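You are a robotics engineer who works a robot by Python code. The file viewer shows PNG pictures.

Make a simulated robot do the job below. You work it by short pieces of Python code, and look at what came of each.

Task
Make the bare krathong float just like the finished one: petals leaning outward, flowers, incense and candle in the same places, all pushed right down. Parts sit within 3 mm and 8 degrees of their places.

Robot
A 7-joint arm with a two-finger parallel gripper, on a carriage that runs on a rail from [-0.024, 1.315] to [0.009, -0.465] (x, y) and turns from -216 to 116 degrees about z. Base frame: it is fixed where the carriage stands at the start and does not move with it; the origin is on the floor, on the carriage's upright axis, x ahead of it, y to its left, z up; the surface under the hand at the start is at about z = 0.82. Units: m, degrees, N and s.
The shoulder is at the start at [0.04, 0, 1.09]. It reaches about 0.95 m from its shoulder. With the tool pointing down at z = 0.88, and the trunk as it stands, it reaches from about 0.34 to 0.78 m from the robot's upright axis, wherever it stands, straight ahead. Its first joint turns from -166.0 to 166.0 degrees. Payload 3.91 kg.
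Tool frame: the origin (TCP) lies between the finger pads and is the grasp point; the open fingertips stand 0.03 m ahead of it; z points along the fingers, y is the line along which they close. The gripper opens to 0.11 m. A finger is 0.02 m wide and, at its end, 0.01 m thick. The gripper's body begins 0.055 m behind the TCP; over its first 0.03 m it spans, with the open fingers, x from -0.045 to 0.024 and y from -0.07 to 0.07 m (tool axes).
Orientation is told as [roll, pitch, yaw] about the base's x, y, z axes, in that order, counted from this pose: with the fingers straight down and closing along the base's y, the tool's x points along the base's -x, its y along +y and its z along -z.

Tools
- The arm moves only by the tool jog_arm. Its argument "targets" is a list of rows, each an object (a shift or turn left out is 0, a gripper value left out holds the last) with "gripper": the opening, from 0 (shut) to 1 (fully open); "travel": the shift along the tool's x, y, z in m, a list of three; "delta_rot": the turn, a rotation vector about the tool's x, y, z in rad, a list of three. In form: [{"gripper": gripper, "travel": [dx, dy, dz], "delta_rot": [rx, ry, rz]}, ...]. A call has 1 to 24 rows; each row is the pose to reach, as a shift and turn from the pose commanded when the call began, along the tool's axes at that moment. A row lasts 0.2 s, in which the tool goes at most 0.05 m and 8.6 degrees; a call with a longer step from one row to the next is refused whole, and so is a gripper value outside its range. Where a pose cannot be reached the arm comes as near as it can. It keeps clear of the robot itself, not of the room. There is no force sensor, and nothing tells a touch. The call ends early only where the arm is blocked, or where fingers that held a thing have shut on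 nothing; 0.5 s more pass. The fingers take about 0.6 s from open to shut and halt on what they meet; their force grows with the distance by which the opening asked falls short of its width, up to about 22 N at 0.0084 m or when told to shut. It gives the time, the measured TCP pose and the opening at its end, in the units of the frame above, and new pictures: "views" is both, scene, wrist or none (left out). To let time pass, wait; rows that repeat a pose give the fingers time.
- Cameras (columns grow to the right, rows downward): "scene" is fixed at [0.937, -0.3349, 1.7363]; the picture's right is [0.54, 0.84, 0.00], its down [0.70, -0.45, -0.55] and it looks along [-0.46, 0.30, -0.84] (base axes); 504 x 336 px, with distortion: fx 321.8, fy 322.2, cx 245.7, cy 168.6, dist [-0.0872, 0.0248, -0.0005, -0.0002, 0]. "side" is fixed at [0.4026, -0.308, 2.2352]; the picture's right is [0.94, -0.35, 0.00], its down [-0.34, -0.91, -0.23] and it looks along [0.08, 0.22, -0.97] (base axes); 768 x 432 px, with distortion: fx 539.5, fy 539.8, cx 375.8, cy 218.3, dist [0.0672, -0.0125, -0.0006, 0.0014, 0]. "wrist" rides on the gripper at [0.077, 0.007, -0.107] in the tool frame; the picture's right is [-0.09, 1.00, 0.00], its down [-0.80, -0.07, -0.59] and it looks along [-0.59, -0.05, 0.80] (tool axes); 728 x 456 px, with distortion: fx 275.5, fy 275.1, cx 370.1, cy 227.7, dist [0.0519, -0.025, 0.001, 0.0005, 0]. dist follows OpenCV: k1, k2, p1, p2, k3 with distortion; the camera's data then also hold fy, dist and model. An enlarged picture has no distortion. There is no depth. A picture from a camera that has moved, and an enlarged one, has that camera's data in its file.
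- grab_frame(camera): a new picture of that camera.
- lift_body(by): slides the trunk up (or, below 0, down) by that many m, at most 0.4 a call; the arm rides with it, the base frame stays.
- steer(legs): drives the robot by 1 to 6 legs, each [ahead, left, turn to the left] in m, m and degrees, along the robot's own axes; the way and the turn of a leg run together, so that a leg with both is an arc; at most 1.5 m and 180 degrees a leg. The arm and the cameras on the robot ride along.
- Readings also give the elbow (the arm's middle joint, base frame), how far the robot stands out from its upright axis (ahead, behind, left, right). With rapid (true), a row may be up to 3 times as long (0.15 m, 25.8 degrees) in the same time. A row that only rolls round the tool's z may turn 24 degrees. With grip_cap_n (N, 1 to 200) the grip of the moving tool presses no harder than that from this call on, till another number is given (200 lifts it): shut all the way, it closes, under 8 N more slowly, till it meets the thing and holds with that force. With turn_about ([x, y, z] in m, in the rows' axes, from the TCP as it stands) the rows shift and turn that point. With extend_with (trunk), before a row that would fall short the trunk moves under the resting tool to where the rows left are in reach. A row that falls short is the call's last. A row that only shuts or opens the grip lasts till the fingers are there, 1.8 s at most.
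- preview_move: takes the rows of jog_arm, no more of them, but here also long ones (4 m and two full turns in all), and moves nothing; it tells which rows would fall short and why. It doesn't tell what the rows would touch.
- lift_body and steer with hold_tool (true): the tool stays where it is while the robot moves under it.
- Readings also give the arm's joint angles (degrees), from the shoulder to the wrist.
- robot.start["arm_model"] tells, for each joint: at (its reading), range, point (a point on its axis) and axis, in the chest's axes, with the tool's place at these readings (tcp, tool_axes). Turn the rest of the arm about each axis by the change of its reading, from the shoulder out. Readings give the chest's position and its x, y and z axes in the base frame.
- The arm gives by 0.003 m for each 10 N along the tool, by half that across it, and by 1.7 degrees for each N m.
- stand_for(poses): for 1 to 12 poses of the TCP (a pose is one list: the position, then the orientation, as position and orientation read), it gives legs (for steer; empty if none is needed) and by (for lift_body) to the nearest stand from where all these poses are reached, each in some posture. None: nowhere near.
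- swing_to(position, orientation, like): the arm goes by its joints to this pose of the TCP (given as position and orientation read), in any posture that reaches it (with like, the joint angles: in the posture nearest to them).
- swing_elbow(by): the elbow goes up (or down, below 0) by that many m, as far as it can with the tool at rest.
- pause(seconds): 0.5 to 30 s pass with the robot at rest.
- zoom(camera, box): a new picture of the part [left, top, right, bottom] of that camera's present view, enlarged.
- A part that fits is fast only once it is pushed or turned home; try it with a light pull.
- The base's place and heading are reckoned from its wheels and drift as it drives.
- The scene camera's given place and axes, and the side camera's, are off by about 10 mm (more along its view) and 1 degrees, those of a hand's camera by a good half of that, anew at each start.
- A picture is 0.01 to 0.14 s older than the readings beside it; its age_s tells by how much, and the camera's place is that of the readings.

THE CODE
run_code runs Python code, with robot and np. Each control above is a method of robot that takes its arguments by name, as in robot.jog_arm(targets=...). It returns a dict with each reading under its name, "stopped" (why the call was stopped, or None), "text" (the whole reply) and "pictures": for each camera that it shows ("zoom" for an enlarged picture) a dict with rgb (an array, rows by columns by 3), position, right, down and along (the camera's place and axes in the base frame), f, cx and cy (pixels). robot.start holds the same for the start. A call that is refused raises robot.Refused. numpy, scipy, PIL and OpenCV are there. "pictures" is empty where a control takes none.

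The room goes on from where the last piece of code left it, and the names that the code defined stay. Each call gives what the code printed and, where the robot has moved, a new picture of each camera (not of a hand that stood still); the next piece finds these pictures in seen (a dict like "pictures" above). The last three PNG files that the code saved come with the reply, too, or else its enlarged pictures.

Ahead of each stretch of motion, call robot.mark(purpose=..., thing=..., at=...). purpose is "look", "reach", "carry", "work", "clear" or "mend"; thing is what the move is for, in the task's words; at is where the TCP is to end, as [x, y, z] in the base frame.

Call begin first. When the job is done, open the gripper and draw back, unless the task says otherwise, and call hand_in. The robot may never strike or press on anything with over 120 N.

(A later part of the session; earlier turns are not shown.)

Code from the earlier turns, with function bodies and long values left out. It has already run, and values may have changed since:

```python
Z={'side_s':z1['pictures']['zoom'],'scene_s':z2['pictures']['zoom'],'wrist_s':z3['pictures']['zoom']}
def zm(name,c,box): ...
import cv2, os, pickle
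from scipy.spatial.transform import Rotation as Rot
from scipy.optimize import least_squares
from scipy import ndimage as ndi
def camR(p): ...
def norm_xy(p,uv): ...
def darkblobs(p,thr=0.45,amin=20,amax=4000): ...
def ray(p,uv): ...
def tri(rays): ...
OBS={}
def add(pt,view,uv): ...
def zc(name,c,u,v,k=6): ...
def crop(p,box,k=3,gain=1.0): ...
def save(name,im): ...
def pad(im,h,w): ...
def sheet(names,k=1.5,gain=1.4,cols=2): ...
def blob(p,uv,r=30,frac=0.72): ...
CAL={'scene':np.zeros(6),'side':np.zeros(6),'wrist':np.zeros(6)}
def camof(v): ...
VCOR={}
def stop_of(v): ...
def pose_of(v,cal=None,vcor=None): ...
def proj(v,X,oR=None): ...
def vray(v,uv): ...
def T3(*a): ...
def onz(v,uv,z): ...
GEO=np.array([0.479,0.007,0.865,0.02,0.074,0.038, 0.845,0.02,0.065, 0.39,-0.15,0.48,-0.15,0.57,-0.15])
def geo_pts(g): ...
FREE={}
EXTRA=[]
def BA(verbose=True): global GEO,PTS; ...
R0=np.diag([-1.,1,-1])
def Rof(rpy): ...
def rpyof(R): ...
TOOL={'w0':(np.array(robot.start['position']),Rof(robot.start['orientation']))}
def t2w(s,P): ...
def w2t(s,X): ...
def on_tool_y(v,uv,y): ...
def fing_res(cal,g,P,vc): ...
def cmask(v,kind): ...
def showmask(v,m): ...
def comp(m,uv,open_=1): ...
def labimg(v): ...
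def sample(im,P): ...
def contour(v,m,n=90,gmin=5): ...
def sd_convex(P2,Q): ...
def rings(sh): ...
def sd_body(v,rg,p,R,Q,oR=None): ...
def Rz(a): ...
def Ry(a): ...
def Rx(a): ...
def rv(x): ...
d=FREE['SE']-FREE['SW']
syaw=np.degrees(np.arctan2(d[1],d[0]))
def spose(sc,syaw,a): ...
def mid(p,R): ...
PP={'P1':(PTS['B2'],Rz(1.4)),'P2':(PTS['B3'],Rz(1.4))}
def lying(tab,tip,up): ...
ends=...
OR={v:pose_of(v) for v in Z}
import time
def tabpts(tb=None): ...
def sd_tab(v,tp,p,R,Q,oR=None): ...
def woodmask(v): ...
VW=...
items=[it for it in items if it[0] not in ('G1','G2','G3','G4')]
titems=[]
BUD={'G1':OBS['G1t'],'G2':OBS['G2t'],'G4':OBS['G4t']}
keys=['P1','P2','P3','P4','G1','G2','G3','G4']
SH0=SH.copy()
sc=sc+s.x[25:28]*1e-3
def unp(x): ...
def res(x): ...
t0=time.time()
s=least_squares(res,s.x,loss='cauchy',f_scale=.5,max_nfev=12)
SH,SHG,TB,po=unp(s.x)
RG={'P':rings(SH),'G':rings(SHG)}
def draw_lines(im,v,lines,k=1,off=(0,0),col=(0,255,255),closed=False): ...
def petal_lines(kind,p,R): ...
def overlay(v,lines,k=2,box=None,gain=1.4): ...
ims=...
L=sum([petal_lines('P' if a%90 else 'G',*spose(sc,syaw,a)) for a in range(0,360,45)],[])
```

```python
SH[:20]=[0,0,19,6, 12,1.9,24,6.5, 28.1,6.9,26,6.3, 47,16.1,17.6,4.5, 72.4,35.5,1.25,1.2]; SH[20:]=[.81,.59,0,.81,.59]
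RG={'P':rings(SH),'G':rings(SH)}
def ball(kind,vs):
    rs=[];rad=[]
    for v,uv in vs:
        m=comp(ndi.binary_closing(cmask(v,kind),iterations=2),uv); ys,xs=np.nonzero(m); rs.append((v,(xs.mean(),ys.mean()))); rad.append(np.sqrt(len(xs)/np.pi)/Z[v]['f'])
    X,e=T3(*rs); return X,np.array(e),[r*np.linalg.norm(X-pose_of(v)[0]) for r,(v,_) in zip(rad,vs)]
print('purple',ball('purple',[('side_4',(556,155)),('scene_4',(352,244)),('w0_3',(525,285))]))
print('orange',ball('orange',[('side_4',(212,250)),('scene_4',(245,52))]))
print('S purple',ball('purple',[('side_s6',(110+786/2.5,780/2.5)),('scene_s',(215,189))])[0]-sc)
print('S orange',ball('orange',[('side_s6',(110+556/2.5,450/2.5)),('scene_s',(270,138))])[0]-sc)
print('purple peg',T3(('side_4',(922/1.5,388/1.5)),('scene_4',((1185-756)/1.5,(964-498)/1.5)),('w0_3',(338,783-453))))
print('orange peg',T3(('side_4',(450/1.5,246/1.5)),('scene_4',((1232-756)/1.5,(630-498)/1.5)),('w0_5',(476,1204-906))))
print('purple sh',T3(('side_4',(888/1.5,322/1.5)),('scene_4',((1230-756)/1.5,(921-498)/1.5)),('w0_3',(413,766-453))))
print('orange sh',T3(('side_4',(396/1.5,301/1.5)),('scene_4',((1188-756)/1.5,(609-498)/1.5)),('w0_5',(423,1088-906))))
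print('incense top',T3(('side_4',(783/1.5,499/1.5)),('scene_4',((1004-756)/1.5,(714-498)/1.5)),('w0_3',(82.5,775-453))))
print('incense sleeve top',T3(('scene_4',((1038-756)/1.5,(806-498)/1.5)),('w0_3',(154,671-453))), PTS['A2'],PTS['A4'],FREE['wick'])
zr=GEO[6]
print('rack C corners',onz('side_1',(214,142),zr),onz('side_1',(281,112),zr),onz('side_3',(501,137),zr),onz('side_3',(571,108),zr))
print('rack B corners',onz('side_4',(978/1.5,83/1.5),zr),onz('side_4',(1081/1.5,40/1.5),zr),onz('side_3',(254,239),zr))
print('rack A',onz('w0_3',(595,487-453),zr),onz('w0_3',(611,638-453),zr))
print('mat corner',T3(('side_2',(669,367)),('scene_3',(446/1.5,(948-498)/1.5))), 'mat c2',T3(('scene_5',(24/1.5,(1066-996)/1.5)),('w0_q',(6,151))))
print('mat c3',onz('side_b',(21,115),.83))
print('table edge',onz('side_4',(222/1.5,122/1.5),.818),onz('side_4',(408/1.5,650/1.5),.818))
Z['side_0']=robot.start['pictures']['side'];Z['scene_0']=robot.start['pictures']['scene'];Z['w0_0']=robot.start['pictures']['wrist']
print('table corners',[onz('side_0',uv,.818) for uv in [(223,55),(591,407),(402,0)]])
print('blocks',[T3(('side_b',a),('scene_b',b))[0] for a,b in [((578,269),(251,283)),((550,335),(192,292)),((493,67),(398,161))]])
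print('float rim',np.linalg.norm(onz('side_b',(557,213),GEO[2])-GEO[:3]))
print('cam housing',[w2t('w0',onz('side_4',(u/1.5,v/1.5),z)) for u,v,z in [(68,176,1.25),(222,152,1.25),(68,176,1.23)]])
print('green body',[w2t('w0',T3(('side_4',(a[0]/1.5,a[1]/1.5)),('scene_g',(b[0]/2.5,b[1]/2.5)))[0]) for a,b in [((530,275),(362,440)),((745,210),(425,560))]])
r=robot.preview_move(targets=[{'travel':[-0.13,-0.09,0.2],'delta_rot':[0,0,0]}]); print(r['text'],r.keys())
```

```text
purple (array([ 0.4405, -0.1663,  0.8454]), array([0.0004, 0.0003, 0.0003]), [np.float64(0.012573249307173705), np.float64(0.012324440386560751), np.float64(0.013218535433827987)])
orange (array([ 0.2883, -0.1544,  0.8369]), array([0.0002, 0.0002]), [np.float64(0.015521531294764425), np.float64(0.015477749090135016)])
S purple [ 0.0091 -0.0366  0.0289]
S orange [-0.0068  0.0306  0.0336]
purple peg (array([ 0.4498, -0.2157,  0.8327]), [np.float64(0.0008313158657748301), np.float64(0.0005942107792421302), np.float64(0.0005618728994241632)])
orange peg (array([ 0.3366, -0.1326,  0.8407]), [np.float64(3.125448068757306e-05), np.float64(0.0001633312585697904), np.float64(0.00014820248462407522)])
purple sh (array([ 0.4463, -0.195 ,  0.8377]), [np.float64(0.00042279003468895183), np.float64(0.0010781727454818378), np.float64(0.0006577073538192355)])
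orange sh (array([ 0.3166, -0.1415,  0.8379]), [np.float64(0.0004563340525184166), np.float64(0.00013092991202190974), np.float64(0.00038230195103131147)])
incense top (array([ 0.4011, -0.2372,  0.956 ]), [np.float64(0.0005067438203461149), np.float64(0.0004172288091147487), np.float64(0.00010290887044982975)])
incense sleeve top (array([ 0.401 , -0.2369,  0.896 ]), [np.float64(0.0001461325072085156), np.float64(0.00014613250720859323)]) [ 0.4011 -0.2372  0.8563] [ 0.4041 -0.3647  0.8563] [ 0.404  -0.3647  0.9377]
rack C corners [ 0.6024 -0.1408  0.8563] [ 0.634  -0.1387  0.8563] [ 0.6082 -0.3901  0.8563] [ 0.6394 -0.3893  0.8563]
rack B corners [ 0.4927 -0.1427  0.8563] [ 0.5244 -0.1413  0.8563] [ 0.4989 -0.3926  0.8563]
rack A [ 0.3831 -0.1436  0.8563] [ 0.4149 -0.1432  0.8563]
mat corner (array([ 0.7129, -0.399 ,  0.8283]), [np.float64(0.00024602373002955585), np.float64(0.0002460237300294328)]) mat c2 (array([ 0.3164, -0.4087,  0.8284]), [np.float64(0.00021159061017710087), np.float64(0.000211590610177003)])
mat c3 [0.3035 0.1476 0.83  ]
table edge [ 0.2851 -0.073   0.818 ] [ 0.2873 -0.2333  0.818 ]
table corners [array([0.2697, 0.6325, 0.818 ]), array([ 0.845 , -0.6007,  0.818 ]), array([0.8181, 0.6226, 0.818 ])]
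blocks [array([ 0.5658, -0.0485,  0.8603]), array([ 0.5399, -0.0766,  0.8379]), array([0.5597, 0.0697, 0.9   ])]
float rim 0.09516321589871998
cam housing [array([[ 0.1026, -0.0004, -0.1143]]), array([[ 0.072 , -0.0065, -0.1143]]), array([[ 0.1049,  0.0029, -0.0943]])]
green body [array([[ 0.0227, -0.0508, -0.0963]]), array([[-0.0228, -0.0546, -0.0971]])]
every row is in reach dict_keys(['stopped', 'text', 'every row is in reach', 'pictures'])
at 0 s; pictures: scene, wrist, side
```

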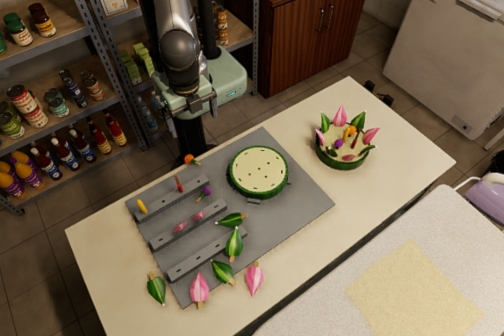

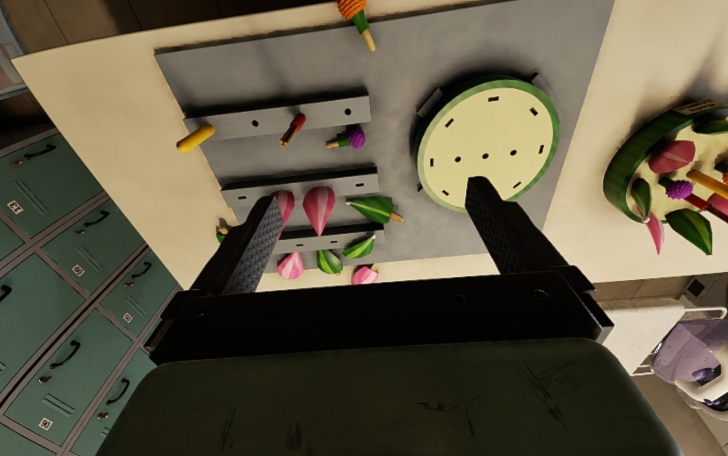

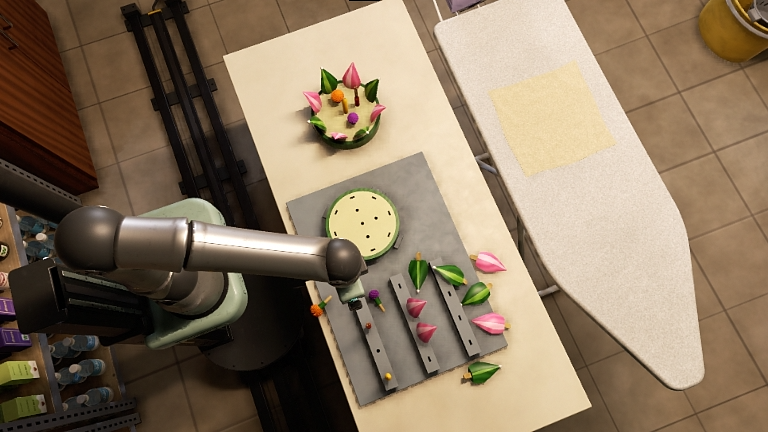

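```python
from scipy.interpolate import PchipInterpolator, BSpline
from scipy.spatial.transform import Slerp
AM=robot.start['arm_model']; Q0=np.array(AM['at']); QR=np.array(AM['range']); AP=np.array(AM['point']); AX=np.array(AM['axis']); AX/=np.linalg.norm(AX,axis=1)[:,None]
CHEST=[np.array([0,0,1.09]),np.eye(3)]
def axrot(a,t):
    K=np.array([[0,-a[2],a[1]],[a[2],0,-a[0]],[-a[1],a[0],0]]); return np.eye(3)+np.sin(t)*K+(1-np.cos(t))*K@K
def fk(q,full=False):
    R=CHEST[1].copy(); t=CHEST[0].copy(); ps=[];ax=[]
    for i in range(7):
        ps.append(R@AP[i]+t); ax.append(R@AX[i]); Ri=axrot(AX[i],np.radians(q[i]-Q0[i]))
        t=t+R@(AP[i]-Ri@AP[i]); R=R@Ri
    p=R@np.array(AM['tcp'])+t; Rt=R@R0
    if not full: return p,Rt
    ps=np.array(ps);ax=np.array(ax)
    return p,Rt,np.r_[np.cross(ax,p-ps).T,ax.T],ps
def rlog(R): return Rot.from_matrix(R).as_rotvec()
def ik(p,R,q,it=60,pull=0.3):
    q=np.array(q,float)
    for k in range(it):
        a,Ra,J,_=fk(q,True); e=np.r_[p-a,rlog(R@Ra.T)*.3]; J=J*np.r_[1,1,1,.3,.3,.3][:,None]
        Ji=J.T@np.linalg.inv(J@J.T+1e-5*np.eye(6)); z=np.zeros(7); z[2]=-np.radians(q[2])*(pull if k<it-4 else 0)
        dq=Ji@e+(np.eye(7)-Ji@J)@z; m=np.abs(dq).max()
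        if m>.25: dq*=.25/m
        q=np.clip(q+np.degrees(dq),QR[:,0],QR[:,1])
    a,Ra=fk(q); return q,np.linalg.norm(np.r_[p-a,rlog(R@Ra.T)*.3])
def ik_all(p,R):
    w=p-R[:,2]*.205-CHEST[0]; az=-np.degrees(np.arctan2(w[1],w[0]-.04)); out=[]
    for q5,q6 in ((0,50),(90,60),(-90,60),(0,-50),(80,-60),(-80,-60)):
        for q7 in (-120,0,120):
            q,e=ik(p,R,[az,30,0,95,q5,q6,q7],40)
            if e<3e-4 and not any(np.abs(q-o).max()<8 for o in out): out.append(q)
    return out
# ---------- world model
ZT,ZM=0.818,0.830
def boxpts(c,h,yaw=1.35,d=.003):
    g=[np.linspace(-a,a,max(2,int(2*a/d)+1)) for a in h]; P=np.stack(np.meshgrid(*g,indexing='ij'),-1).reshape(-1,3)
    P=P[(np.abs(np.abs(P[:,:2])-h[:2])<1e-9).any(1)|(P[:,2]>h[2]-1e-9)]; return P@Rz(yaw).T+c
def lathe(prof,d=.002):
    out=[]
    for (r0,z0),(r1,z1) in zip(prof[:-1],prof[1:]):
        for t in np.linspace(0,1,int(np.hypot(r1-r0,z1-z0)/d)+2):
            r=r0+(r1-r0)*t; a=np.linspace(0,2*np.pi,int(2*np.pi*r/d)+2)[:-1]; out.append(np.c_[r*np.cos(a),r*np.sin(a),np.full(len(a),z0+(z1-z0)*t)])
    return np.vstack(out)
def loftpts(rg,n=12,m=5):
    out=[]
    for a,b in zip(rg[:-1],rg[1:]):
        for t in np.linspace(0,1,n):
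            r=a+(b-a)*t
            for u in np.arange(m)/m: out.append(r+(np.roll(r,-1,0)-r)*u)
    return np.vstack(out)
def flowerprof(r,zc): return [(0,-.022),(.004,-.02),(.004,0),(.007,0),(.008,zc-r)]+[(r*np.sin(a),zc-r*np.cos(a)) for a in np.linspace(.6,np.pi,8)]
CLOUD={'P':np.vstack([loftpts(RG['P']),loftpts(tabpts().reshape(3,4,3),8,4)]),'O':lathe(flowerprof(.0165,.031)),'V':lathe(flowerprof(.0135,.029)),
 'C':lathe([(0,-.022),(.004,-.02),(.004,0),(.007,0),(.007,.072),(0,.081)]),'I':lathe([(0,-.022),(.004,-.02),(.004,0),(.007,0),(.007,.04),(.005,.04),(.005,.1),(0,.1)])}
CLOUD['G']=CLOUD['P']
def axis_frame(z):
    z=z/np.linalg.norm(z); y=np.cross([0,0,1.],z); y=y/np.linalg.norm(y) if np.linalg.norm(y)>1e-6 else np.array([0,1.,0]); return np.c_[np.cross(y,z),y,z]
for k,h,t,zc_ in (('O',[.2883,-.1544,.8369],[.3366,-.1326,.8407],.031),('V',[.4405,-.1663,.8454],[.4498,-.2157,.8327],.029)):
    R=axis_frame(np.array(h)-t); PP[k]=(np.array(h)-R[:,2]*zc_,R)
PP['C']=(PTS['A4'],np.eye(3)); PP['I']=(PTS['A2'],np.eye(3))
def static():
    S={}
    for n in 'ABC': S['rack'+n]=boxpts((PTS[n+'1']+PTS[n+'4'])/2-[0,0,.013],np.array([.016,.1255,.013]),np.degrees(GEO[7]))
    S['float']=lathe([(.0955,-.04),(.0955,0),(0,0)],.003)+GEO[:3]
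    S['sample']=np.vstack([lathe([(.0955,-.04),(.0955,0)],.005)+sc,CLOUD['C']+sc,CLOUD['I']+sc+Rz(syaw)[:,0]*.038]+[spose(sc,syaw,a)[0]+CLOUD['P'][::3]@Rz(syaw+a).T for a in range(0,360,45)])
    return S
STAT=static()
def hand_boxes(g):
    h=g/2; B={}
    for s,n in ((1,'+'),(-1,'-')):
        B['tip'+n]=([0,s*(h+.005),.018],[.01,.005,.012]); B['fing'+n]=([0,s*(h+.0075),-.0245],[.01,.0075,.0305]); B['car'+n]=([0,s*(h+.006),-.064],[.016,.01,.009])
    B['rail']=([0,0,-.063],[.024,.06,.008]); B['body']=([0,0,-.088],[.03,.06,.018]); B['box']=([-.035,0,-.092],[.011,.017,.022]); B['cam']=([.085,.006,-.115],[.025,.03,.022]); B['brk']=([.05,.005,-.12],[.03,.015,.012])
    return {k:(np.array(c),np.array(hh)) for k,(c,hh) in B.items()}
def sdbox(P,c,h): d=np.abs(P-c)-h; return np.linalg.norm(np.maximum(d,0),axis=1)+np.minimum(d.max(1),0)
def ground(P):
    L=(P-[.3164,-.4087,0])@Rz(1.35); onmat=(L[:,0]>-.001)&(L[:,0]<.398)&(L[:,1]>-.001)&(L[:,1]<.558)
    return np.where(onmat,ZM,np.where(L[:,0]>-.03,ZT,0.))
def clear(p,R,g,skip=(),held=None,n=4):
    out=[]; E=dict(STAT); E.update({k:PP[k][0]+CLOUD[k[0]]@PP[k][1].T for k in PP if k not in skip}); HB=hand_boxes(g)
    for k,P in E.items():
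        L=(P-p)@R; L=L[(np.abs(L[:,:2])<.16).all(1)&(L[:,2]<.08)]
        if not len(L): continue
        d=[(sdbox(L,*b).min(),bn) for bn,b in HB.items()]
        d.append((np.hypot(np.hypot(L[:,0],L[:,1]),L[:,2]-np.clip(L[:,2],-.21,-.14)).min()-.05,'wrist')); m=min(d); out.append((m[0],m[1],k))
    for bn,(c,h) in HB.items():
        P=p+(c+UNIT*h)@R.T; out.append(((P[:,2]-ground(P)).min(),bn,'ground'))
    W=(p-R[:,2]*.205)[None]; out.append(((W[:,2]-ground(W))[0]-.055,'wrist','ground'))
    if held is not None:
        from scipy.spatial import cKDTree
        k,(hp,hR)=held; P=p+(hp+CLOUD[k[0]][::4]@hR.T)@R.T; out.append(((P[:,2]-ground(P)).min(),'HELD','ground')); T=cKDTree(P)
        for kk,Q in E.items():
            Q=Q[np.linalg.norm(Q-P.mean(0),axis=1)<.09]
            if len(Q): out.append((T.query(Q)[0].min(),'HELD',kk))
    out.sort(); return [(round(float(a)*1000,1),b,c) for a,b,c in out[:n]]
UNIT=np.stack(np.meshgrid(*[np.linspace(-1,1,5)]*3),-1).reshape(-1,3)
def mul(A,B): return (A[0]+A[1]@B[0],A[1]@B[1])
def inv(A): return (-A[1].T@A[0],A[1].T)
PC=np.array([.0069,0,.0281])
def wgrasp(beta,cam_inner,ox=0.,m1=.006,c=PC):
    z=np.array([np.sin(np.radians(beta)),0,-np.cos(np.radians(beta))]); y=np.array([0,1.,0])*(1 if cam_inner else -1); R=np.c_[np.cross(y,z),y,z]
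    return (c-R@np.array([ox,0,.03-m1]),R)
def fgrasp(side,lean=24.):
    a=np.radians(lean); z=-np.array([np.sin(a),0,np.cos(a)]); x=np.array([0,side*1.,0]); R=np.c_[x,np.cross(z,x),z]
    return (np.array([.0075,0,.025])-z*(.03-.011),R)
def slot(a): return (PTS['s%d'%a].copy(),Rz(a+np.degrees(GEO[3])))
def report(name,T,g,skip):
    print(name,T[0],'tilt %.0f'%np.degrees(np.arccos(-T[1][2,2])),clear(*T,g,skip,n=3))
    for q in ik_all(*T): print('     ',q.round(0))
for k,a,G,g in [('P1',45,fgrasp(-1),.03),('P4',315,wgrasp(70,False),.056),('G2',90,wgrasp(25,True),.056),('P3',135,wgrasp(42,False),.056),('G3',0,wgrasp(28,True),.056),('G1',270,wgrasp(-80,True,.006,.003),.056)]:
    report(k+' pick',mul(PP[k],G),g,[k]); report(k+' put',mul(slot(a),G),g,[k])
```

```text
P1 pick [ 0.5281 -0.2343  0.898 ] tilt 26 [(7.9, 'tip-', 'rackB'), (30.0, 'tip-', 'ground'), (30.8, 'tip+', 'P2')]
      [  22.   53.   -0.   78.  -10.   74. -108.]
P1 put [0.5369 0.078  0.9127] tilt 24 [(6.4, 'tip-', 'float'), (45.1, 'tip-', 'ground'), (61.4, 'tip+', 'ground')]
      [ -14.   45.   -0.   91.  -14.   65. -114.]
P4 pick [ 0.7501 -0.1896  0.8549] tilt 1 [(6.8, 'tip+', 'ground'), (6.9, 'tip-', 'ground'), (15.0, 'tip+', 'G3')]
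      [  15.   77.    0.   31.   -0.   71. -153.]
P4 put [ 0.5176 -0.0279  0.9067] tilt 70 [(16.7, 'tip-', 'float'), (57.0, 'tip+', 'ground'), (57.0, 'tip-', 'ground')]
      [-78.  87. -69. 132.  -1. -11. -80.]
      [ -18.   45.   -1.  132. -118.   68.   -3.]
      [ -76.   83.  -66.  132.   20.  -12. -104.]
      [ -71.   74.  -60.  132.   49.  -19. -139.]
G2 pick [ 0.6427 -0.1792  0.8804] tilt 28 [(2.1, 'tip+', 'rackC'), (9.6, 'tip-', 'ground'), (27.9, 'tip+', 'ground')]
      [   9.   49.   -1.   90.  -45.   35. -120.]
      [  6.  49.  -3.  90. 139. -34.  58.]
G2 put [0.4731 0.0843 0.9202] tilt 25 [(18.4, 'tip-', 'float'), (58.8, 'tip+', 'ground'), (58.8, 'tip-', 'ground')]
      [   0.   30.    0.  120.   42.   39. -127.]
      [   3.   30.    4.  120. -140.  -38.   55.]
P3 pick [ 0.6882 -0.3294  0.8617] tilt 24 [(-3.0, 'tip+', 'ground'), (2.7, 'tip-', 'ground'), (12.9, 'cam', 'P2')]
      [23. 59. -5. 71. -3. 26.  4.]
      [ 27.  59.   3.  71. -16.  27.  13.]
      [  28.   59.    4.   71.  161.  -27. -165.]
      [  16.   60.  -16.   71. -164.  -27.  172.]
P3 put [0.4274 0.0581 0.9163] tilt 42 [(17.0, 'tip+', 'float'), (57.3, 'tip+', 'ground'), (57.3, 'tip-', 'ground')]
      [  4.  40.  -0. 110.  27.  68.  20.]
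      [   4.   40.   -0.  110. -153.  -68. -160.]
G3 pick [ 0.6746 -0.26    0.859 ] tilt 39 [(-2.2, 'tip+', 'ground'), (-0.9, 'tip-', 'G2'), (0.4, 'tip-', 'ground')]
      [30. 55.  0. 86. 71. 28. 77.]
      [  43.   57.   20.   86. -135.  -18.  -88.]
      [43. 57. 20. 86. 43. 18. 93.]
      [  30.   55.   -0.   86. -109.  -28. -104.]
      [ 47.  59.  27.  86.  29.  16. 104.]
G3 put [0.5452 0.0145 0.9196] tilt 28 [(18.1, 'tip+', 'float'), (58.5, 'tip+', 'ground'), (58.5, 'tip-', 'ground')]
      [  1.  29.   3. 125.  48.  -2. -49.]
      [ -2.  29.  -0. 125.   0.  -1.   0.]
      [ -5.  29.  -4. 125. -48.  -2.  49.]
      [  -7.   29.   -6.  125.  122.    3. -120.]
      [   3.   29.    5.  125. -121.    3.  120.]
      [  4.  29.   6. 125.  62.  -3. -63.]
      [ -8.  29.  -7. 125. -61.  -3.  63.]
      [ -1.  29.   1. 125.  22.  -2. -22.]
      [ -3.  29.  -2. 125. -20.  -2.  21.]
G1 pick [ 0.5628 -0.1611  0.8604] tilt 41 [(-16.7, 'cam', 'P2'), (-15.6, 'body', 'P1'), (-4.2, 'fing+', 'rackB')]
      [  31.   51.    0.   97.   55.   52. -144.]
      [  39.   51.   11.   97. -133.  -47.   41.]
      [  31.   51.   -0.   97. -124.  -52.   36.]
G1 put [ 0.4775 -0.0964  0.8972] tilt 80 [(-3.0, 'wrist', 'P1'), (2.6, 'wrist', 'P2'), (7.9, 'box', 'rackB')]
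      [34. 60. -0. 95. 54. 95. 20.]
      [  37.   61.    3.   95. -128.  -93. -159.]
      [  30.   61.   -5.   95. -124.  -97. -162.]
at 0 s; pictures: none, as the robot has not moved
```

```python
ST={'p':np.array([0.3895,-0.1424,1.1364]),'R':R0.copy(),'g':.11,'q':Q0.copy(),'n':0}; LOG=[]
def sstep(t): t=np.clip(t,0,1); return t*t*(3-2*t)
def make_path(ctrl,Rs,g=None,rr=(0,1),gr=(0,.7),vmax=.045,wmax=8.0,start=None,ease=True):
    p0,Ra,g0=start or (ST['p'],ST['R'],ST['g'])
    C=np.array([p0]+list(ctrl)); k=min(3,len(C)-1); kn=np.r_[[0]*k,np.linspace(0,1,len(C)-k+1),[1]*k]
    u=np.linspace(0,1,401); P=BSpline(kn,C,k)(u); s=np.r_[0,np.cumsum(np.linalg.norm(np.diff(P,axis=0),axis=1))]
    if s[-1]>1e-6: P=np.array([np.interp(u,s/s[-1],P[:,i]) for i in range(3)]).T
    RR=Rot.from_matrix(np.array([Ra]+list(Rs))); a=np.r_[0,np.cumsum((RR[1:]*RR[:-1].inv()).magnitude()+1e-9)]
    t=np.clip((u-rr[0])/(rr[1]-rr[0]),0,1); t=.5*t+.5*sstep(t); SL=Slerp(a/a[-1],RR)
    c=np.r_[0,np.cumsum(((s[-1]/400/vmax)**4+(np.degrees(a[-1])*np.diff(t)/wmax)**4)**.25+1e-9)]
    for N in range(1,200):
        w=np.minimum(1,np.minimum((np.arange(N)+.8)/2.2,(N-np.arange(N)-.4)/2.6)) if ease else np.ones(N)
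        if w.sum()>=c[-1]: break
    uu=np.interp(np.cumsum(w)/w.sum(),c/c[-1],u); g=g0 if g is None else g
    return [(np.array([np.interp(x,u,P[:,i]) for i in range(3)]),SL(np.clip(np.interp(x,u,t),0,1)).as_matrix(),g0+(g-g0)*np.clip((x-gr[0])/(gr[1]-gr[0]),0,1)) for x in uu]
def rows(path):
    return [{'gripper':float(np.clip(g/.11,0,1)),'travel':(ST['R'].T@(p-ST['p'])).tolist(),'delta_rot':rlog(ST['R'].T@R).tolist()} for p,R,g in path]
def check(path,skip=(),held=None,q=None,show=False,gap=None,prev=True):
    q=ST['q'] if q is None else q; worst={}; qs=[]
    for i,(p,R,g) in enumerate(path):
        q,e=ik(p,R,q,12,.05); qs.append(q)
        if e>5e-4: print('IK short',i,e,q.round(0))
        if show: print(i,p,q.round(0))
        for d,a,b in clear(p,R,gap or g,skip,held,6):
            kk=(a=='HELD',b)
            if kk not in worst or d<worst[kk][0]: worst[kk]=(d,a,b,i)
    qs=np.array(qs); print(len(path),'rows; end q',q.round(0),'max dq',np.abs(np.diff(qs,axis=0)).max(0).round(0) if len(qs)>1 else 0,'min|q6| %.0f'%np.abs(qs[:,5]).min()); print(sorted(worst.values())[:6])
    if prev:
        k=int(np.ceil(len(path)/24)); print(robot.preview_move(targets=rows(path[::-1][::k][::-1]))['text'])
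    return q
def run(path,quiet=False,**kw):
    n=int(np.ceil(len(path)/24)); k=int(np.ceil(len(path)/n))
    for i in range(0,len(path),k):
        seg=path[i:i+k]; r=robot.jog_arm(targets=rows(seg),**kw)
        ST.update(p=seg[-1][0].copy(),R=seg[-1][1].copy(),g=seg[-1][2],q=np.array(r['joint angles']),r=r)
        e=np.array(r['position'])-ST['p']; er=np.degrees(rlog(Rof(r['orientation'])@ST['R'].T)); LOG.append((ST['p'],ST['R'],r))
        if not quiet: print('t',r['clock'],'read-cmd mm',(e*1000).round(1),'deg',er.round(2),'fk-cmd',((fk(ST['q'])[0]-ST['p'])*1000).round(1),'gap',r['finger_gap'],'q',ST['q'].round(0),'trunk',r['trunk travel left (down, up)'][1])
        if r['stopped']: print('STOPPED',r['text']); raise RuntimeError('stopped')
    return r
def zm(name,c,box): r=robot.zoom(camera=c,box=[float(b) for b in box]); Z[name]=r['pictures']['zoom']; return Z[name]
def newstop():
    ST['n']+=1; s='w%d'%ST['n']; Z[s+'_0']=robot.grab_frame(camera='wrist')['pictures']['wrist']; TOOL[s]=(ST['p'].copy(),ST['R'].copy()); ST['s']=s
    print(s,'cam in cmd tool',(w2t(s,Z[s+'_0']['position'])[0]*1000).round(1),np.degrees(rlog(ST['R'].T@camR(Z[s+'_0'])@(R0.T@camR(Z['w0_0'])).T)).round(2)); return s
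T=mul(PP['P1'],fgrasp(-1)); pre=T[0]-T[1][:,2]*.08
path=make_path([pre-T[1][:,2]*.07,pre],[T[1]],g=.04,rr=(0,.9)); check(path)
robot.mark(purpose='reach',thing='pink petal in the rack',at=T[0].tolist())
r=run(path); print(r['text']); newstop()
```

```text
15 rows; end q [  22.   52.    3.   67.  -11.   86. -108.] max dq [1. 5. 1. 5. 2. 3. 8.] min|q6| 63
[(18.7, 'tip-', 'P1', 14), (55.4, 'tip-', 'P2', 14), (81.5, 'tip-', 'G2', 14), (81.8, 'tip-', 'rackC', 14), (99.4, 'tip-', 'ground', 14)]
every row is in reach
t 3.5 read-cmd mm [-1.3 -0.4 -0.5] deg [-0.23  0.03  0.14] fk-cmd [ 0.9  0.1 -0.6] gap 0.04 q [  26.   53.   10.   66.  -17.   87. -104.] trunk 0.055
clock: 3.5
position: [0.5624, -0.234, 0.9691]
orientation: [26.5, 0.2, 91.3]
finger_gap: 0.04
joint angles: [26.0, 52.7, 10.2, 66.4, -16.7, 87.1, -104.5]
elbow: [0.3323, -0.1369, 1.2934]
joints allow a turn about the tool's z of: [310.0, -80.0]
trunk travel left (down, up): [-0.535, 0.055]
robot x, y, heading: [0.0003, -0.001, -0.0]
stands out: [0.715, 0.209, 1.527, 0.677]
chest position: [0.0011, 0.0003, 1.0903]
chest axes: [[1.0, 0.0, -0.0001], [0.0, 1.0, 0.0], [0.0001, 0.0, 1.0]]
w1 cam in cmd tool [  77.5    4.9 -106.3] [-0.1   0.13 -0.09]
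at 4 s; pictures: scene, wrist, side
```

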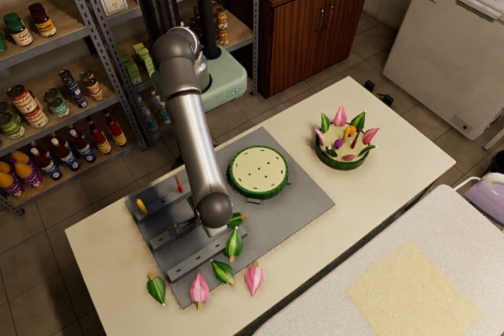

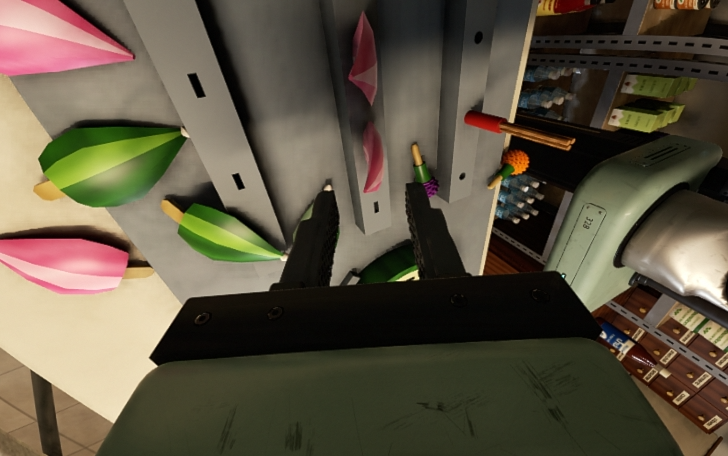

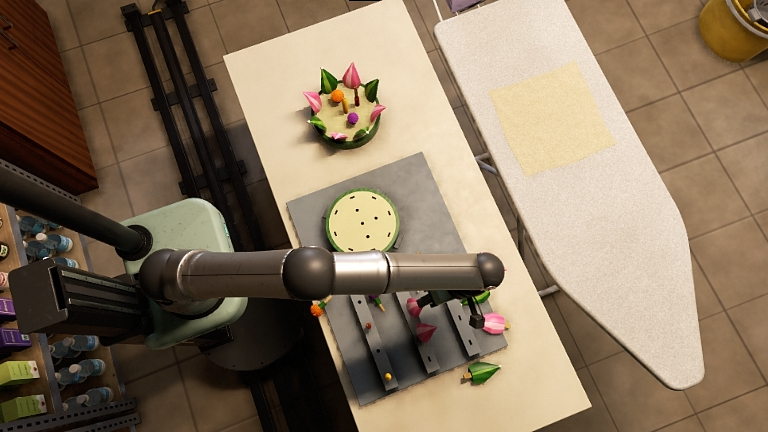

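```python
HE=(np.array([.0775,.0065,-.107]),R0.T@camR(Z['w0_0'])); FIX={c:(np.array(Z[c+'_0']['position']),camR(Z[c+'_0'])) for c in ('scene','side')}
def tool_of(s,vcor=None):
    vcor=VCOR if vcor is None else vcor; p,R=TOOL[s]; c=vcor.get(s)
    return (p,R) if c is None else (p+c[:3],rv(c[3:])@R)
def pose_of(v,cal=None,vcor=None):
    cal=cal or CAL; cam=camof(v); c=cal[cam]
    A=FIX[cam] if cam!='wrist' else mul(tool_of(stop_of(v),vcor),HE)
    return mul(A,(c[:3],rv(c[3:])))
READ={'w0':robot.start,'w1':ST['r']}; PRI={}
def prior_of(s):
    if s not in PRI:
        r=READ[s]; p,R=TOOL[s]; f=fk(np.array(r['joint angles'])); cR=camR(Z[s+'_0'])@HE[1].T
        E=np.array([np.zeros(6),np.r_[np.array(r['position'])-p,rlog(Rof(r['orientation'])@R.T)],np.r_[f[0]-p,rlog(f[1]@R.T)],np.r_[np.array(Z[s+'_0']['position'])-(p+R@HE[0]),rlog(cR@R.T)]])
        PRI[s]=np.average(E,0,weights=[3,1.5,1.5,1])
    return PRI[s]
def BA(verbose=True):
    global GEO,PTS
    gp=geo_pts(GEO); fr=[n for n in OBS if n not in gp and len(OBS[n])>1]
    for n in fr:
        if n not in FREE: FREE[n]=T3(*OBS[n].items())[0]
    views=sorted({v for o in OBS.values() for v in o}); stops=sorted({stop_of(v) for v in views if camof(v)=='wrist'})
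    byv={v:[n for n in OBS if v in OBS[n] and (n in gp or n in fr)] for v in views}
    x0=np.r_[CAL['scene'],CAL['side'],CAL['wrist'],GEO,np.concatenate([FREE[n] for n in fr]),np.concatenate([VCOR.get(s,np.zeros(6)) for s in stops])]
    ng=len(GEO); UV={v:np.array([OBS[n][v] for n in byv[v]]) for v in views}
    SG={v:np.array([(0.35 if camof(v)!='wrist' else max(0.4,Z[v]['f']/1500))*(1 if n in gp else 2.5) for n in byv[v]])[:,None] for v in views}
    def unpack(x):
        cal={'scene':x[:6],'side':x[6:12],'wrist':x[12:18]}; g=x[18:18+ng]; P=geo_pts(g); k=18+ng
        for n in fr: P[n]=x[k:k+3]; k+=3
        vc={}
        for s in stops: vc[s]=x[k:k+6]; k+=6
        return cal,g,P,vc
    def res(x,det=False):
        cal,g,P,vc=unpack(x); r=[]; D={}; C={}
        for v in views:
            if not byv[v]: continue
            s=stop_of(v)
            if s not in C: C[s]=pose_of(v,cal,vc)
            e=proj(v,np.array([P[n] for n in byv[v]]),C[s])-UV[v]; D[v]=e; r.append((e/SG[v]).ravel())
        if det: return D
        for c,s in (('scene',1),('side',1),('wrist',0.55)): r.append(cal[c]/(s*np.array([.007,.007,.012,.012,.012,.012])))
        for s in stops: r.append((vc[s]-prior_of(s))/np.array([.00035]*3+[.0012]*3))
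        for f in EXTRA: r.append(f(cal,g,P,vc))
        return np.concatenate(r)
    s=least_squares(res,x0,x_scale=0.001,loss='soft_l1',f_scale=2.0,max_nfev=25)
    cal,g,P,vc=unpack(s.x); CAL.update(cal); GEO=g; VCOR.update(vc); PTS=P
    for n in fr: FREE[n]=P[n]
    sd=np.sqrt(np.diag(np.linalg.inv(s.jac.T@s.jac)))
    if verbose:
        print('cost %.1f'%s.cost,len(s.fun),'wrist',CAL['wrist'],'sd',sd[12:18]); print('GEO',GEO); print('sd',sd[18:18+ng])
        print('big',{v:round(float(np.abs(e).max()),1) for v,e in res(s.x,True).items() if np.abs(e).max()>1.5})
        for k in stops[-4:]: print(k,(vc[k][:3]*1000).round(2),np.degrees(vc[k][3:]).round(2))
Z['w0_s']=Z['wrist_s']
for n in OBS:
    if 'wrist_s' in OBS[n]: OBS[n]['w0_s']=OBS[n].pop('wrist_s')
del Z['wrist_s']
def zat(name,cam,X,k=6):
    base={'wrist':ST['s']+'_0','scene':'scene_0','side':'side_0'}[cam]; o,R=pose_of(base); Y=(np.array(X)-o)@R
    if Y[2]<.02 or np.hypot(Y[0],Y[1])/Y[2]>1.6: return None
    u,v=proj(base,X)[0]; H,W=Z[base]['rgb'].shape[:2]
    if not(4<u<W-4 and 4<v<H-4): return None
    w,h=W/k/2,H/k/2; u=np.clip(u,w,W-w); v=np.clip(v,h,H-h); return zm(name,cam,[u-w,v-h,u+w,v+h])
def hand_hides(o,X,T=None,g=None,m=.001):
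    T=T or (ST['p'],ST['R']); X=np.atleast_2d(X); d=o-X; n=np.linalg.norm(d,axis=1); ts=np.arange(.001,min(.45,n.min()-.035),.002)
    L=((X[:,None]+ts[None,:,None]*(d/n[:,None])[:,None]).reshape(-1,3)-T[0])@T[1]; wr=n.min()<.7 and np.linalg.norm(o-T[0])<.2
    D=[sdbox(L,*b) for k,b in hand_boxes(g or ST['r']['finger_gap']).items() if not(wr and k in('cam','brk'))]
    D.append(np.hypot(np.hypot(L[:,0],L[:,1]),L[:,2]-np.clip(L[:,2],-.21,-.13))-.042)
    return np.min(D,0).reshape(len(X),-1).min(1)<m
def hole_outline(n,P=None):
    c=(P or PTS)[n]
    if n[0] in 'hA': a=np.linspace(0,2*np.pi,25)[:-1]; r=.00455 if n[0]=='h' else .0047; return c+r*np.c_[np.cos(a),np.sin(a),0*a]
    R=Rz(np.degrees(GEO[3])+(int(n[1:]) if n[0]=='s' else 0)); return c+np.array([(1,1,0),(1,-1,0),(-1,-1,0),(-1,1,0)])*[.0025,.0065,0]@R.T
def parts_hide(o,X,skip=()):
    d=(o-X)/np.linalg.norm(o-X)
    for k in PP:
        if k in skip: continue
        P=PP[k][0]+CLOUD[k[0]][::3]@PP[k][1].T-X; t=P@d
        if ((np.linalg.norm(P-t[:,None]*d,axis=1)<.008)&(t>-.004)).any(): return True
    return False
def landmarks(show=True,maxd=.42):
    s=ST['s']; READ[s]=ST['r']; o=pose_of(s+'_0')[0]; tiles=[]; got=[]
    for n,X in geo_pts(GEO).items():
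        d=np.linalg.norm(o-X)
        if d>maxd or (o-X)[2]/d<.3 or hand_hides(o,hole_outline(n)).any() or parts_hide(o,X): continue
        v=s+'_'+n
        if zat(v,'wrist',X,np.clip(d*18,3,6)) is None: continue
        O=proj(v,hole_outline(n)); uv=proj(v,X)[0]; M=cv2.moments(O.astype(np.float32)); c0=np.array([M['m10'],M['m01']])/M['m00']; r=int(np.abs(O-uv).max()+22)
        c=blob(Z[v],uv,r,.8)
        if c is None or not .8<c[2]/M['m00']<1.25: print('miss',n,None if c is None else round(c[2]/M['m00'],2)); continue
        add(n,v,c[:2]-c0+uv); got.append((n,(c[:2]-c0).round(1).tolist(),round(float(c[2]/M['m00']),2)))
        tiles.append(overlay(v,[np.r_[O[:0].reshape(0,3) if 0 else hole_outline(n),hole_outline(n)[:1]]],1.5))
    print(got)
    if show and tiles: save('l.png',sheet(tiles,cols=6))
    return got
landmarks(); BA()
```

```text
[('A1', [10.7, 9.6], 0.92), ('A3', [11.0, 16.5], 0.91), ('B1', [12.2, 7.3], 0.98), ('C2', [17.9, 6.5], 0.98), ('C3', [23.2, 10.1], 0.96)]
cost 12.4 200 wrist [-0.0002 -0.0035 -0.0073 -0.004  -0.0026  0.0122] sd [0.0005 0.0004 0.0008 0.0016 0.0021 0.0028]
GEO [ 0.474   0.0121  0.8722  0.0216  0.0744  0.0377  0.8582  0.0212  0.0635  0.3986 -0.1732  0.5078 -0.1709  0.617  -0.1686]
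sd [0.0007 0.0005 0.0008 0.0032 0.0002 0.0001 0.0007 0.0033 0.0002 0.0004 0.0005 0.0004 0.0004 0.0005 0.0006]
big {}
w0 [-0.31  0.06  0.25] [ 0.   -0.03 -0.02]
w1 [ 0.11 -0.05 -0.44] [-0.12  0.01  0.08]
at 4 s; pictures: l.png
```

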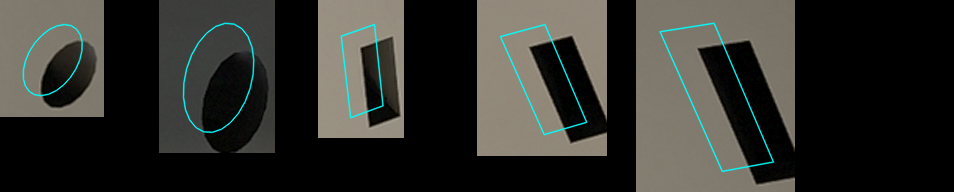

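```python
def loft_topo(nr,ns,o=0):
    F=[[o+i*ns+j,o+i*ns+(j+1)%ns,o+(i+1)*ns+(j+1)%ns,o+(i+1)*ns+j] for i in range(nr-1) for j in range(ns)]
    return F+[[o+j for j in range(ns)][::-1],[o+(nr-1)*ns+j for j in range(ns)]]
def fnormal(V,f): P=V[f]; n=np.cross(P,np.roll(P,-1,0)).sum(0); return n/(np.linalg.norm(n)+1e-15)
def make_mesh(lofts,stripes=()):
    V=[];F=[];cls=[];o=0
    for L,c in lofts:
        nr,ns=L.shape[:2]; V.append(L.reshape(-1,3)); f=loft_topo(nr,ns,o)
        if fnormal(np.vstack(V),f[-1])[2]*(L[-1,0,2]-L[0,0,2])<0: f=[x[::-1] for x in f]
        F+=f; cls+=[c]*len(f); o+=nr*ns
    V=np.vstack(V); E={}
    for i,f in enumerate(F):
        for a,b in zip(f,f[1:]+f[:1]): E.setdefault((min(a,b),max(a,b)),[]).append(i)
    return dict(V=V,F=F,N=np.array([fnormal(V,f) for f in F]),C=np.array([V[f].mean(0) for f in F]),cls=cls,E=E,stripes=set(stripes),T=np.array([(f[0],f[i],f[i+1]) for f in F for i in range(1,len(f)-1)]))
def petal_mesh(kind): return make_mesh([(rings(SH),'pink' if kind=='P' else 'green'),(tabpts().reshape(3,4,3),'wood')],[(i*9+j,i*9+9+j) for i in range(4) for j in (0,1,4,5)])
MESH={k:petal_mesh(k) for k in 'PG'}
def self_hidden(M,X,o):
    A,B,C=[M['V'][M['T'][:,i]] for i in range(3)]; d=o-X; d/=np.linalg.norm(d,axis=1)[:,None]
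    e1,e2=B-A,C-A; h=np.cross(d[:,None],e2[None]); a=(h*e1).sum(2); a[np.abs(a)<1e-14]=1e-14; s=X[:,None]-A[None]; u=(s*h).sum(2)/a; q=np.cross(s,e1[None]); w=(q*d[:,None]).sum(2)/a; t=(q*e2).sum(2)/a
    return ((u>=0)&(w>=0)&(u+w<=1)&(t>.0006)).any(1)
def clsimg(v,c):
    p=Z[v]
    if '_m'+c not in p: p['_m'+c]=(woodmask(v) if c=='wood' else cmask(v,c)).astype(np.float32)
    return p['_m'+c]
HANDAT={}
def edges_for(kind,T,v,r,step=.0015):
    M=MESH[kind]; oR=pose_of(v); o=T[1].T@(oR[0]-T[0]); fr=((o-M['C'])*M['N']).sum(1)/np.linalg.norm(o-M['C'],axis=1); S=[]
    for (a,b),(f1,f2) in M['E'].items():
        sil=fr[f1]*fr[f2]<0; st=(a,b) in M['stripes'] and min(fr[f1],fr[f2])>.12
        if not(sil or st): continue
        L=np.linalg.norm(M['V'][a]-M['V'][b]); n=max(1,int(L/step))
        if L<.0007: continue
        for t in (np.arange(n)+.5)/n: S.append((a,b,t,f1 if fr[f1]>fr[f2] else f2,sil))
    a,b,t,f,sil=[np.array(x) for x in zip(*S)]; X=M['V'][a]*(1-t[:,None])+M['V'][b]*t[:,None]; W=lambda Y:T[0]+Y@T[1].T
    uv=proj(v,W(X),oR); e=M['V'][b]-M['V'][a]; e/=np.linalg.norm(e,axis=1)[:,None]; tg=proj(v,W(X+e*1e-4),oR)-uv; ln=np.linalg.norm(tg,axis=1); tg/=ln[:,None]+1e-12; nn=np.c_[tg[:,1],-tg[:,0]]
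    nn*=np.sign(((uv-proj(v,W(M['C'][f]),oR))*nn).sum(1)+1e-12)[:,None]
    H,Wd=Z[v]['rgb'].shape[:2]; ppm=Z[v]['f']/np.linalg.norm(o)
    ok=(uv[:,0]>4)&(uv[:,1]>4)&(uv[:,0]<Wd-5)&(uv[:,1]<H-5)&~self_hidden(M,X,o)&(ln>.25*ppm*1e-4)
    if kind=='G': ok&=X[:,2]<.064
    if v in HANDAT and ok.any(): ok[ok]&=~hand_hides(oR[0],W(X[ok]),*HANDAT[v])
    if not ok.any(): return None
    a,b,t,f,sil,uv,nn=[x[ok] for x in (a,b,t,f,sil,uv,nn)]; rp=max(2.5,r*ppm); ts=np.arange(-rp-3,rp+3.01,.25); P=uv[:,None]+ts[None,:,None]*nn[:,None]
    I=np.sqrt(sample(labimg(v),P)+4)*16; g=np.zeros(I.shape[:2]); g[:,3:-3]=np.linalg.norm(I[:,6:]-I[:,:-6],axis=2); m=np.zeros_like(g); cl=np.array(M['cls'])[f]
    for c in set(cl): m[cl==c]=sample(clsimg(v,c),P[cl==c])
    mi=np.roll(m,10,1); mo=np.roll(m,-10,1); sc_=g*np.where(sil[:,None],mi*(1-.9*mo),mi*mo); sc_[:,:12]=0; sc_[:,-12:]=0
    sc_*=(g>=np.roll(g,1,1))&(g>=np.roll(g,-1,1)); sc_=np.minimum(sc_,25)*np.exp(-.5*(ts/rp/1.2)**2)+sc_*.1; k=sc_.argmax(1); ok=sc_.max(1)>7
    return dict(v=v,a=a[ok],b=b[ok],t=t[ok],n=nn[ok],q=(uv+ts[k][:,None]*nn)[ok],sig=max(.5,ppm*.00012),tot=len(ok),cl=cl[ok])
def eres(V,T,c,oR):
    X=V[c['a']]*(1-c['t'][:,None])+V[c['b']]*c['t'][:,None]; return ((proj(c['v'],T[0]+X@T[1].T,oR)-c['q'])*c['n']).sum(1)/c['sig']
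def nudge(T,x,c=PC): R=rv(x[3:6])@T[1]; return (T[0]+T[1]@c+x[:3]-R@c,R)
def fit_part(kind,T,views,rs=(.004,.003,.002,.001,.0006),verbose=True):
    ORs={v:pose_of(v) for v in views}
    for r in rs:
        Cs=[c for c in (edges_for(kind,T,v,r) for v in views) if c is not None and len(c['t'])]
        s=least_squares(lambda x:np.concatenate([eres(MESH[kind]['V'],nudge(T,x),c,ORs[c['v']]) for c in Cs]+[x/np.array([.003]*3+[.05]*3)]),np.zeros(6),x_scale=[.001]*3+[.02]*3,loss='cauchy',f_scale=max(1,r*1500))
        T=nudge(T,s.x)
    if verbose: print('  fit',[(c['v'],'%d/%d'%((np.abs(eres(MESH[kind]['V'],T,c,ORs[c['v']]))<2.5).sum(),c['tot']),round(float(np.median(np.abs(eres(MESH[kind]['V'],T,c,ORs[c['v']])))),2)) for c in Cs])
    return T,Cs
def look_at(k,T=None,cams=('wrist',),tag=''):
    T=T or PP[k]; P=T[0]+CLOUD[k[0]][::7]@T[1].T; out=[]
    for cam in cams:
        v=(ST['s']+'_'+k if cam=='wrist' else cam+'_'+ST['s']+k)+tag
        if cam=='wrist':
            o,R=pose_of(ST['s']+'_0'); Y=(P-o)@R
            if (Y[:,2]<.02).any() or (np.hypot(Y[:,0],Y[:,1])/Y[:,2]).max()>1.7: continue
            uv=proj(ST['s']+'_0',P); lo,hi=uv.min(0)-12,uv.max(0)+12; lo=np.maximum(lo,0); hi=np.minimum(hi,[728,456])
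            if (hi-lo).min()<20: continue
            c=(lo+hi)/2; h=np.maximum((hi-lo)/2,[61,38]); c=np.clip(c,h,np.array([728,456])-h); zm(v,cam,np.r_[c-h,c+h])
        elif zat(v,cam,P.mean(0)) is None: continue
        HANDAT[v]=(tool_of(ST['s']),ST['r']['finger_gap']); out.append(v)
    return out
for k in ['P1','P2','P3','P4','G2','G3']: VW[k]+=look_at(k)
CS={}
for k in keys:
    PP[k],CS[k]=fit_part(k[0],(PP[k][0]+[-.0015,0,.002],PP[k][1]),VW[k]); print(k,PP[k][0],PP[k][1][:,2])
save('a.png',sheet([overlay(VW[k][-1],petal_lines(k[0],*PP[k]),1) for k in ['P1','P4','G2','G3']]))
```

```text
fit [('side_2', '236/237', 0.57), ('scene_5', '114/186', 0.51), ('w0_p', '238/277', 0.56), ('w1_P1', '147/197', 0.86)]
P1 [ 0.5094 -0.2343  0.8581] [ 0.0376 -0.003   0.9993]
  fit [('side_2', '232/237', 0.52), ('scene_5', '99/151', 0.51), ('w1_P2', '110/158', 1.04)]
P2 [ 0.5108 -0.2979  0.8581] [ 0.0352 -0.0005  0.9994]
  fit [('side_2', '274/283', 0.48), ('scene_3', '283/287', 0.46), ('w0_p', '230/268', 0.55)]
P3 [ 0.7183 -0.3488  0.8365] [-0.7926  0.4524  0.4088]
  fit [('side_1', '270/286', 0.51), ('scene_2', '278/283', 0.47), ('w1_P4', '198/240', 0.9)]
P4 [ 0.7264 -0.1713  0.8296] [ 0.7    -0.621   0.3528]
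  fit [('side_1', '241/251', 0.52), ('scene_1', '236/250', 0.6), ('w0_1', '234/248', 0.89)]
G1 [ 0.5774 -0.1242  0.8464] [-0.2941 -0.8125 -0.5033]
  fit [('side_1', '245/248', 0.54), ('scene_1', '244/253', 0.53), ('w0_1', '158/189', 1.06), ('w1_G2', '205/250', 1.03)]
G2 [ 0.6627 -0.2083  0.8479] [-0.4855  0.5989  0.6368]
  fit [('side_1', '249/250', 0.54), ('scene_2', '249/255', 0.84), ('w1_G3', '199/247', 1.22)]
G3 [ 0.7145 -0.2498  0.837 ] [-0.8871 -0.2119  0.4101]
  fit [('side_3', '240/251', 0.46), ('scene_3', '238/247', 0.55)]
G4 [ 0.5947 -0.4317  0.8345] [ 0.8461 -0.1107 -0.5215]
at 4 s; pictures: a.png
```

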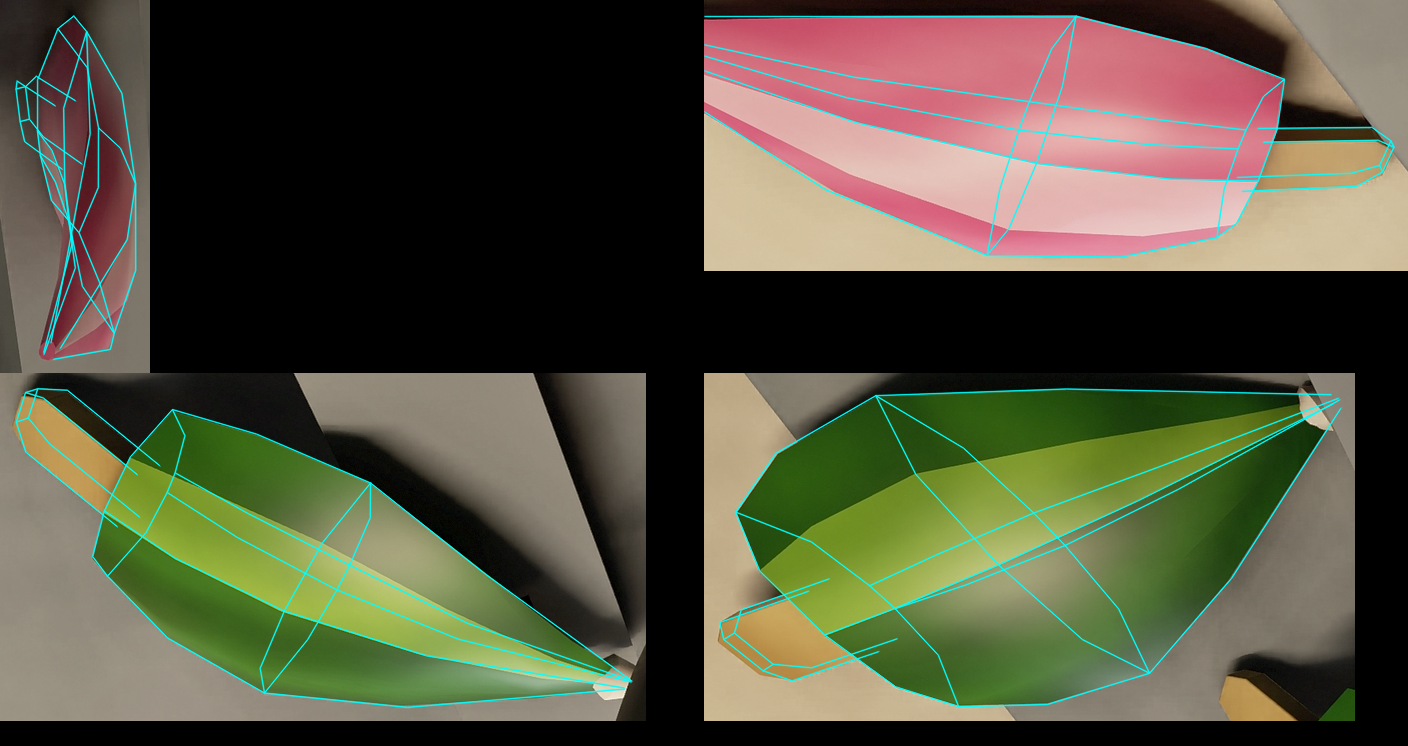

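```python
def upd_sample():
    global sc,syaw
    z=sc[2]; sc=(FREE['SS']+FREE['SN']+FREE['SE']+FREE['SW'])/4; sc[2]=FREE['Swick'][2]-(FREE['wick'][2]-GEO[6]); d=FREE['SE']-FREE['SW']; syaw=np.degrees(np.arctan2(d[1],d[0]))
upd_sample()
def Vof(sh,tb): return np.vstack([rings(sh).reshape(-1,3),tabpts(tb)])
for it in range(3):
    Cs=[(k,c) for k in keys for c in (edges_for(k[0],PP[k],v,.0008,.002) for v in VW[k]) if c is not None]
    for a in (45,135,225,315):
        for v in ('side_s6','scene_s','w0_s1','w0_s2'):
            c=edges_for('P',spose(sc,syaw,a),v,.0008,.002)
            if c is not None and (c['cl']=='pink').sum()>20:
                ok=c['cl']=='pink'; Cs.append((('S',a),{kk:(x[ok] if isinstance(x,np.ndarray) else x) for kk,x in c.items()}))
    OR={c['v']:pose_of(c['v']) for k,c in Cs}
    def unp(x):
        po={k:nudge(PP[k],x[35+6*i:41+6*i]*np.r_[[.001]*3,[.02]*3]) for i,k in enumerate(keys)}
        for a in (45,135,225,315): po[('S',a)]=spose(sc+x[31:34]*1e-3,syaw+x[34],a)
        return SH+x[:25],TB+x[25:31],po
    def res(x):
        sh,tb,po=unp(x); V=Vof(sh,tb)
        return np.concatenate([eres(V,po[k],c,OR[c['v']]) for k,c in Cs]+[x[:31]*np.r_[300,[1]*19,[10]*5,[1]*6]])
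    s=least_squares(res,np.zeros(83),loss='soft_l1',f_scale=1,max_nfev=10); SH,TB,po=unp(s.x); sc=sc+s.x[31:34]*1e-3; syaw+=s.x[34]
    for k in keys: PP[k]=po[k]
    MESH={k:petal_mesh(k) for k in 'PG'}
print(np.median(np.abs(s.fun)),SH[:20].reshape(5,4),SH[20:],TB); RG={k:rings(SH) for k in 'PG'}
for k in keys:
    p,R=PP[k]; print(k,p,R[:,2],'low',(p+RG[k[0]]@R.T)[...,2].min(1),'tab %.4f'%(p+tabpts()@R.T)[:,2].min())
```

```text
0.4911820677064621 [[ 0.0014  0.1296 18.8316  6.2523]
 [11.9583  2.0314 23.8467  6.7182]
 [27.9346  7.0757 25.8869  6.7199]
 [46.5231 16.2251 17.5081  4.9096]
 [71.7873 34.7011  1.5384  1.981 ]] [ 0.7971  0.6016 -0.0042  0.7745  0.5982] [21.7474  5.8709  1.9111  4.0427  3.3948  1.7871]
P1 [ 0.5093 -0.2344  0.8583] [0.0431 0.0003 0.9991] low [0.8581 0.8699 0.8857 0.9039 0.9285] tab 0.8365
P2 [ 0.5106 -0.298   0.8582] [0.0447 0.0007 0.999 ] low [0.8579 0.8697 0.8855 0.9037 0.9282] tab 0.8364
P3 [ 0.7182 -0.3487  0.8365] [-0.7938  0.4526  0.4062] low [0.8305 0.8331 0.835  0.836  0.8323] tab 0.8257
P4 [ 0.7264 -0.1713  0.8296] [ 0.6964 -0.6234  0.3556] low [0.8236 0.8257 0.8266 0.8264 0.8208] tab 0.8202
G1 [ 0.5774 -0.1243  0.8461] [-0.2888 -0.8116 -0.5079] low [0.8409 0.836  0.8322 0.8322 0.8378] tab 0.8441
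G2 [ 0.6627 -0.2082  0.8479] [-0.4854  0.5944  0.6411] low [0.8412 0.8464 0.8527 0.8605 0.8677] tab 0.8318
G3 [ 0.7143 -0.2498  0.8373] [-0.8908 -0.211   0.4024] low [0.8314 0.834  0.8358 0.8366 0.8326] tab 0.8268
G4 [ 0.5947 -0.4318  0.8341] [ 0.8542 -0.1111 -0.5079] low [0.8288 0.824  0.8202 0.8201 0.8257] tab 0.8320
at 4 s; pictures: none, as the robot has not moved
```

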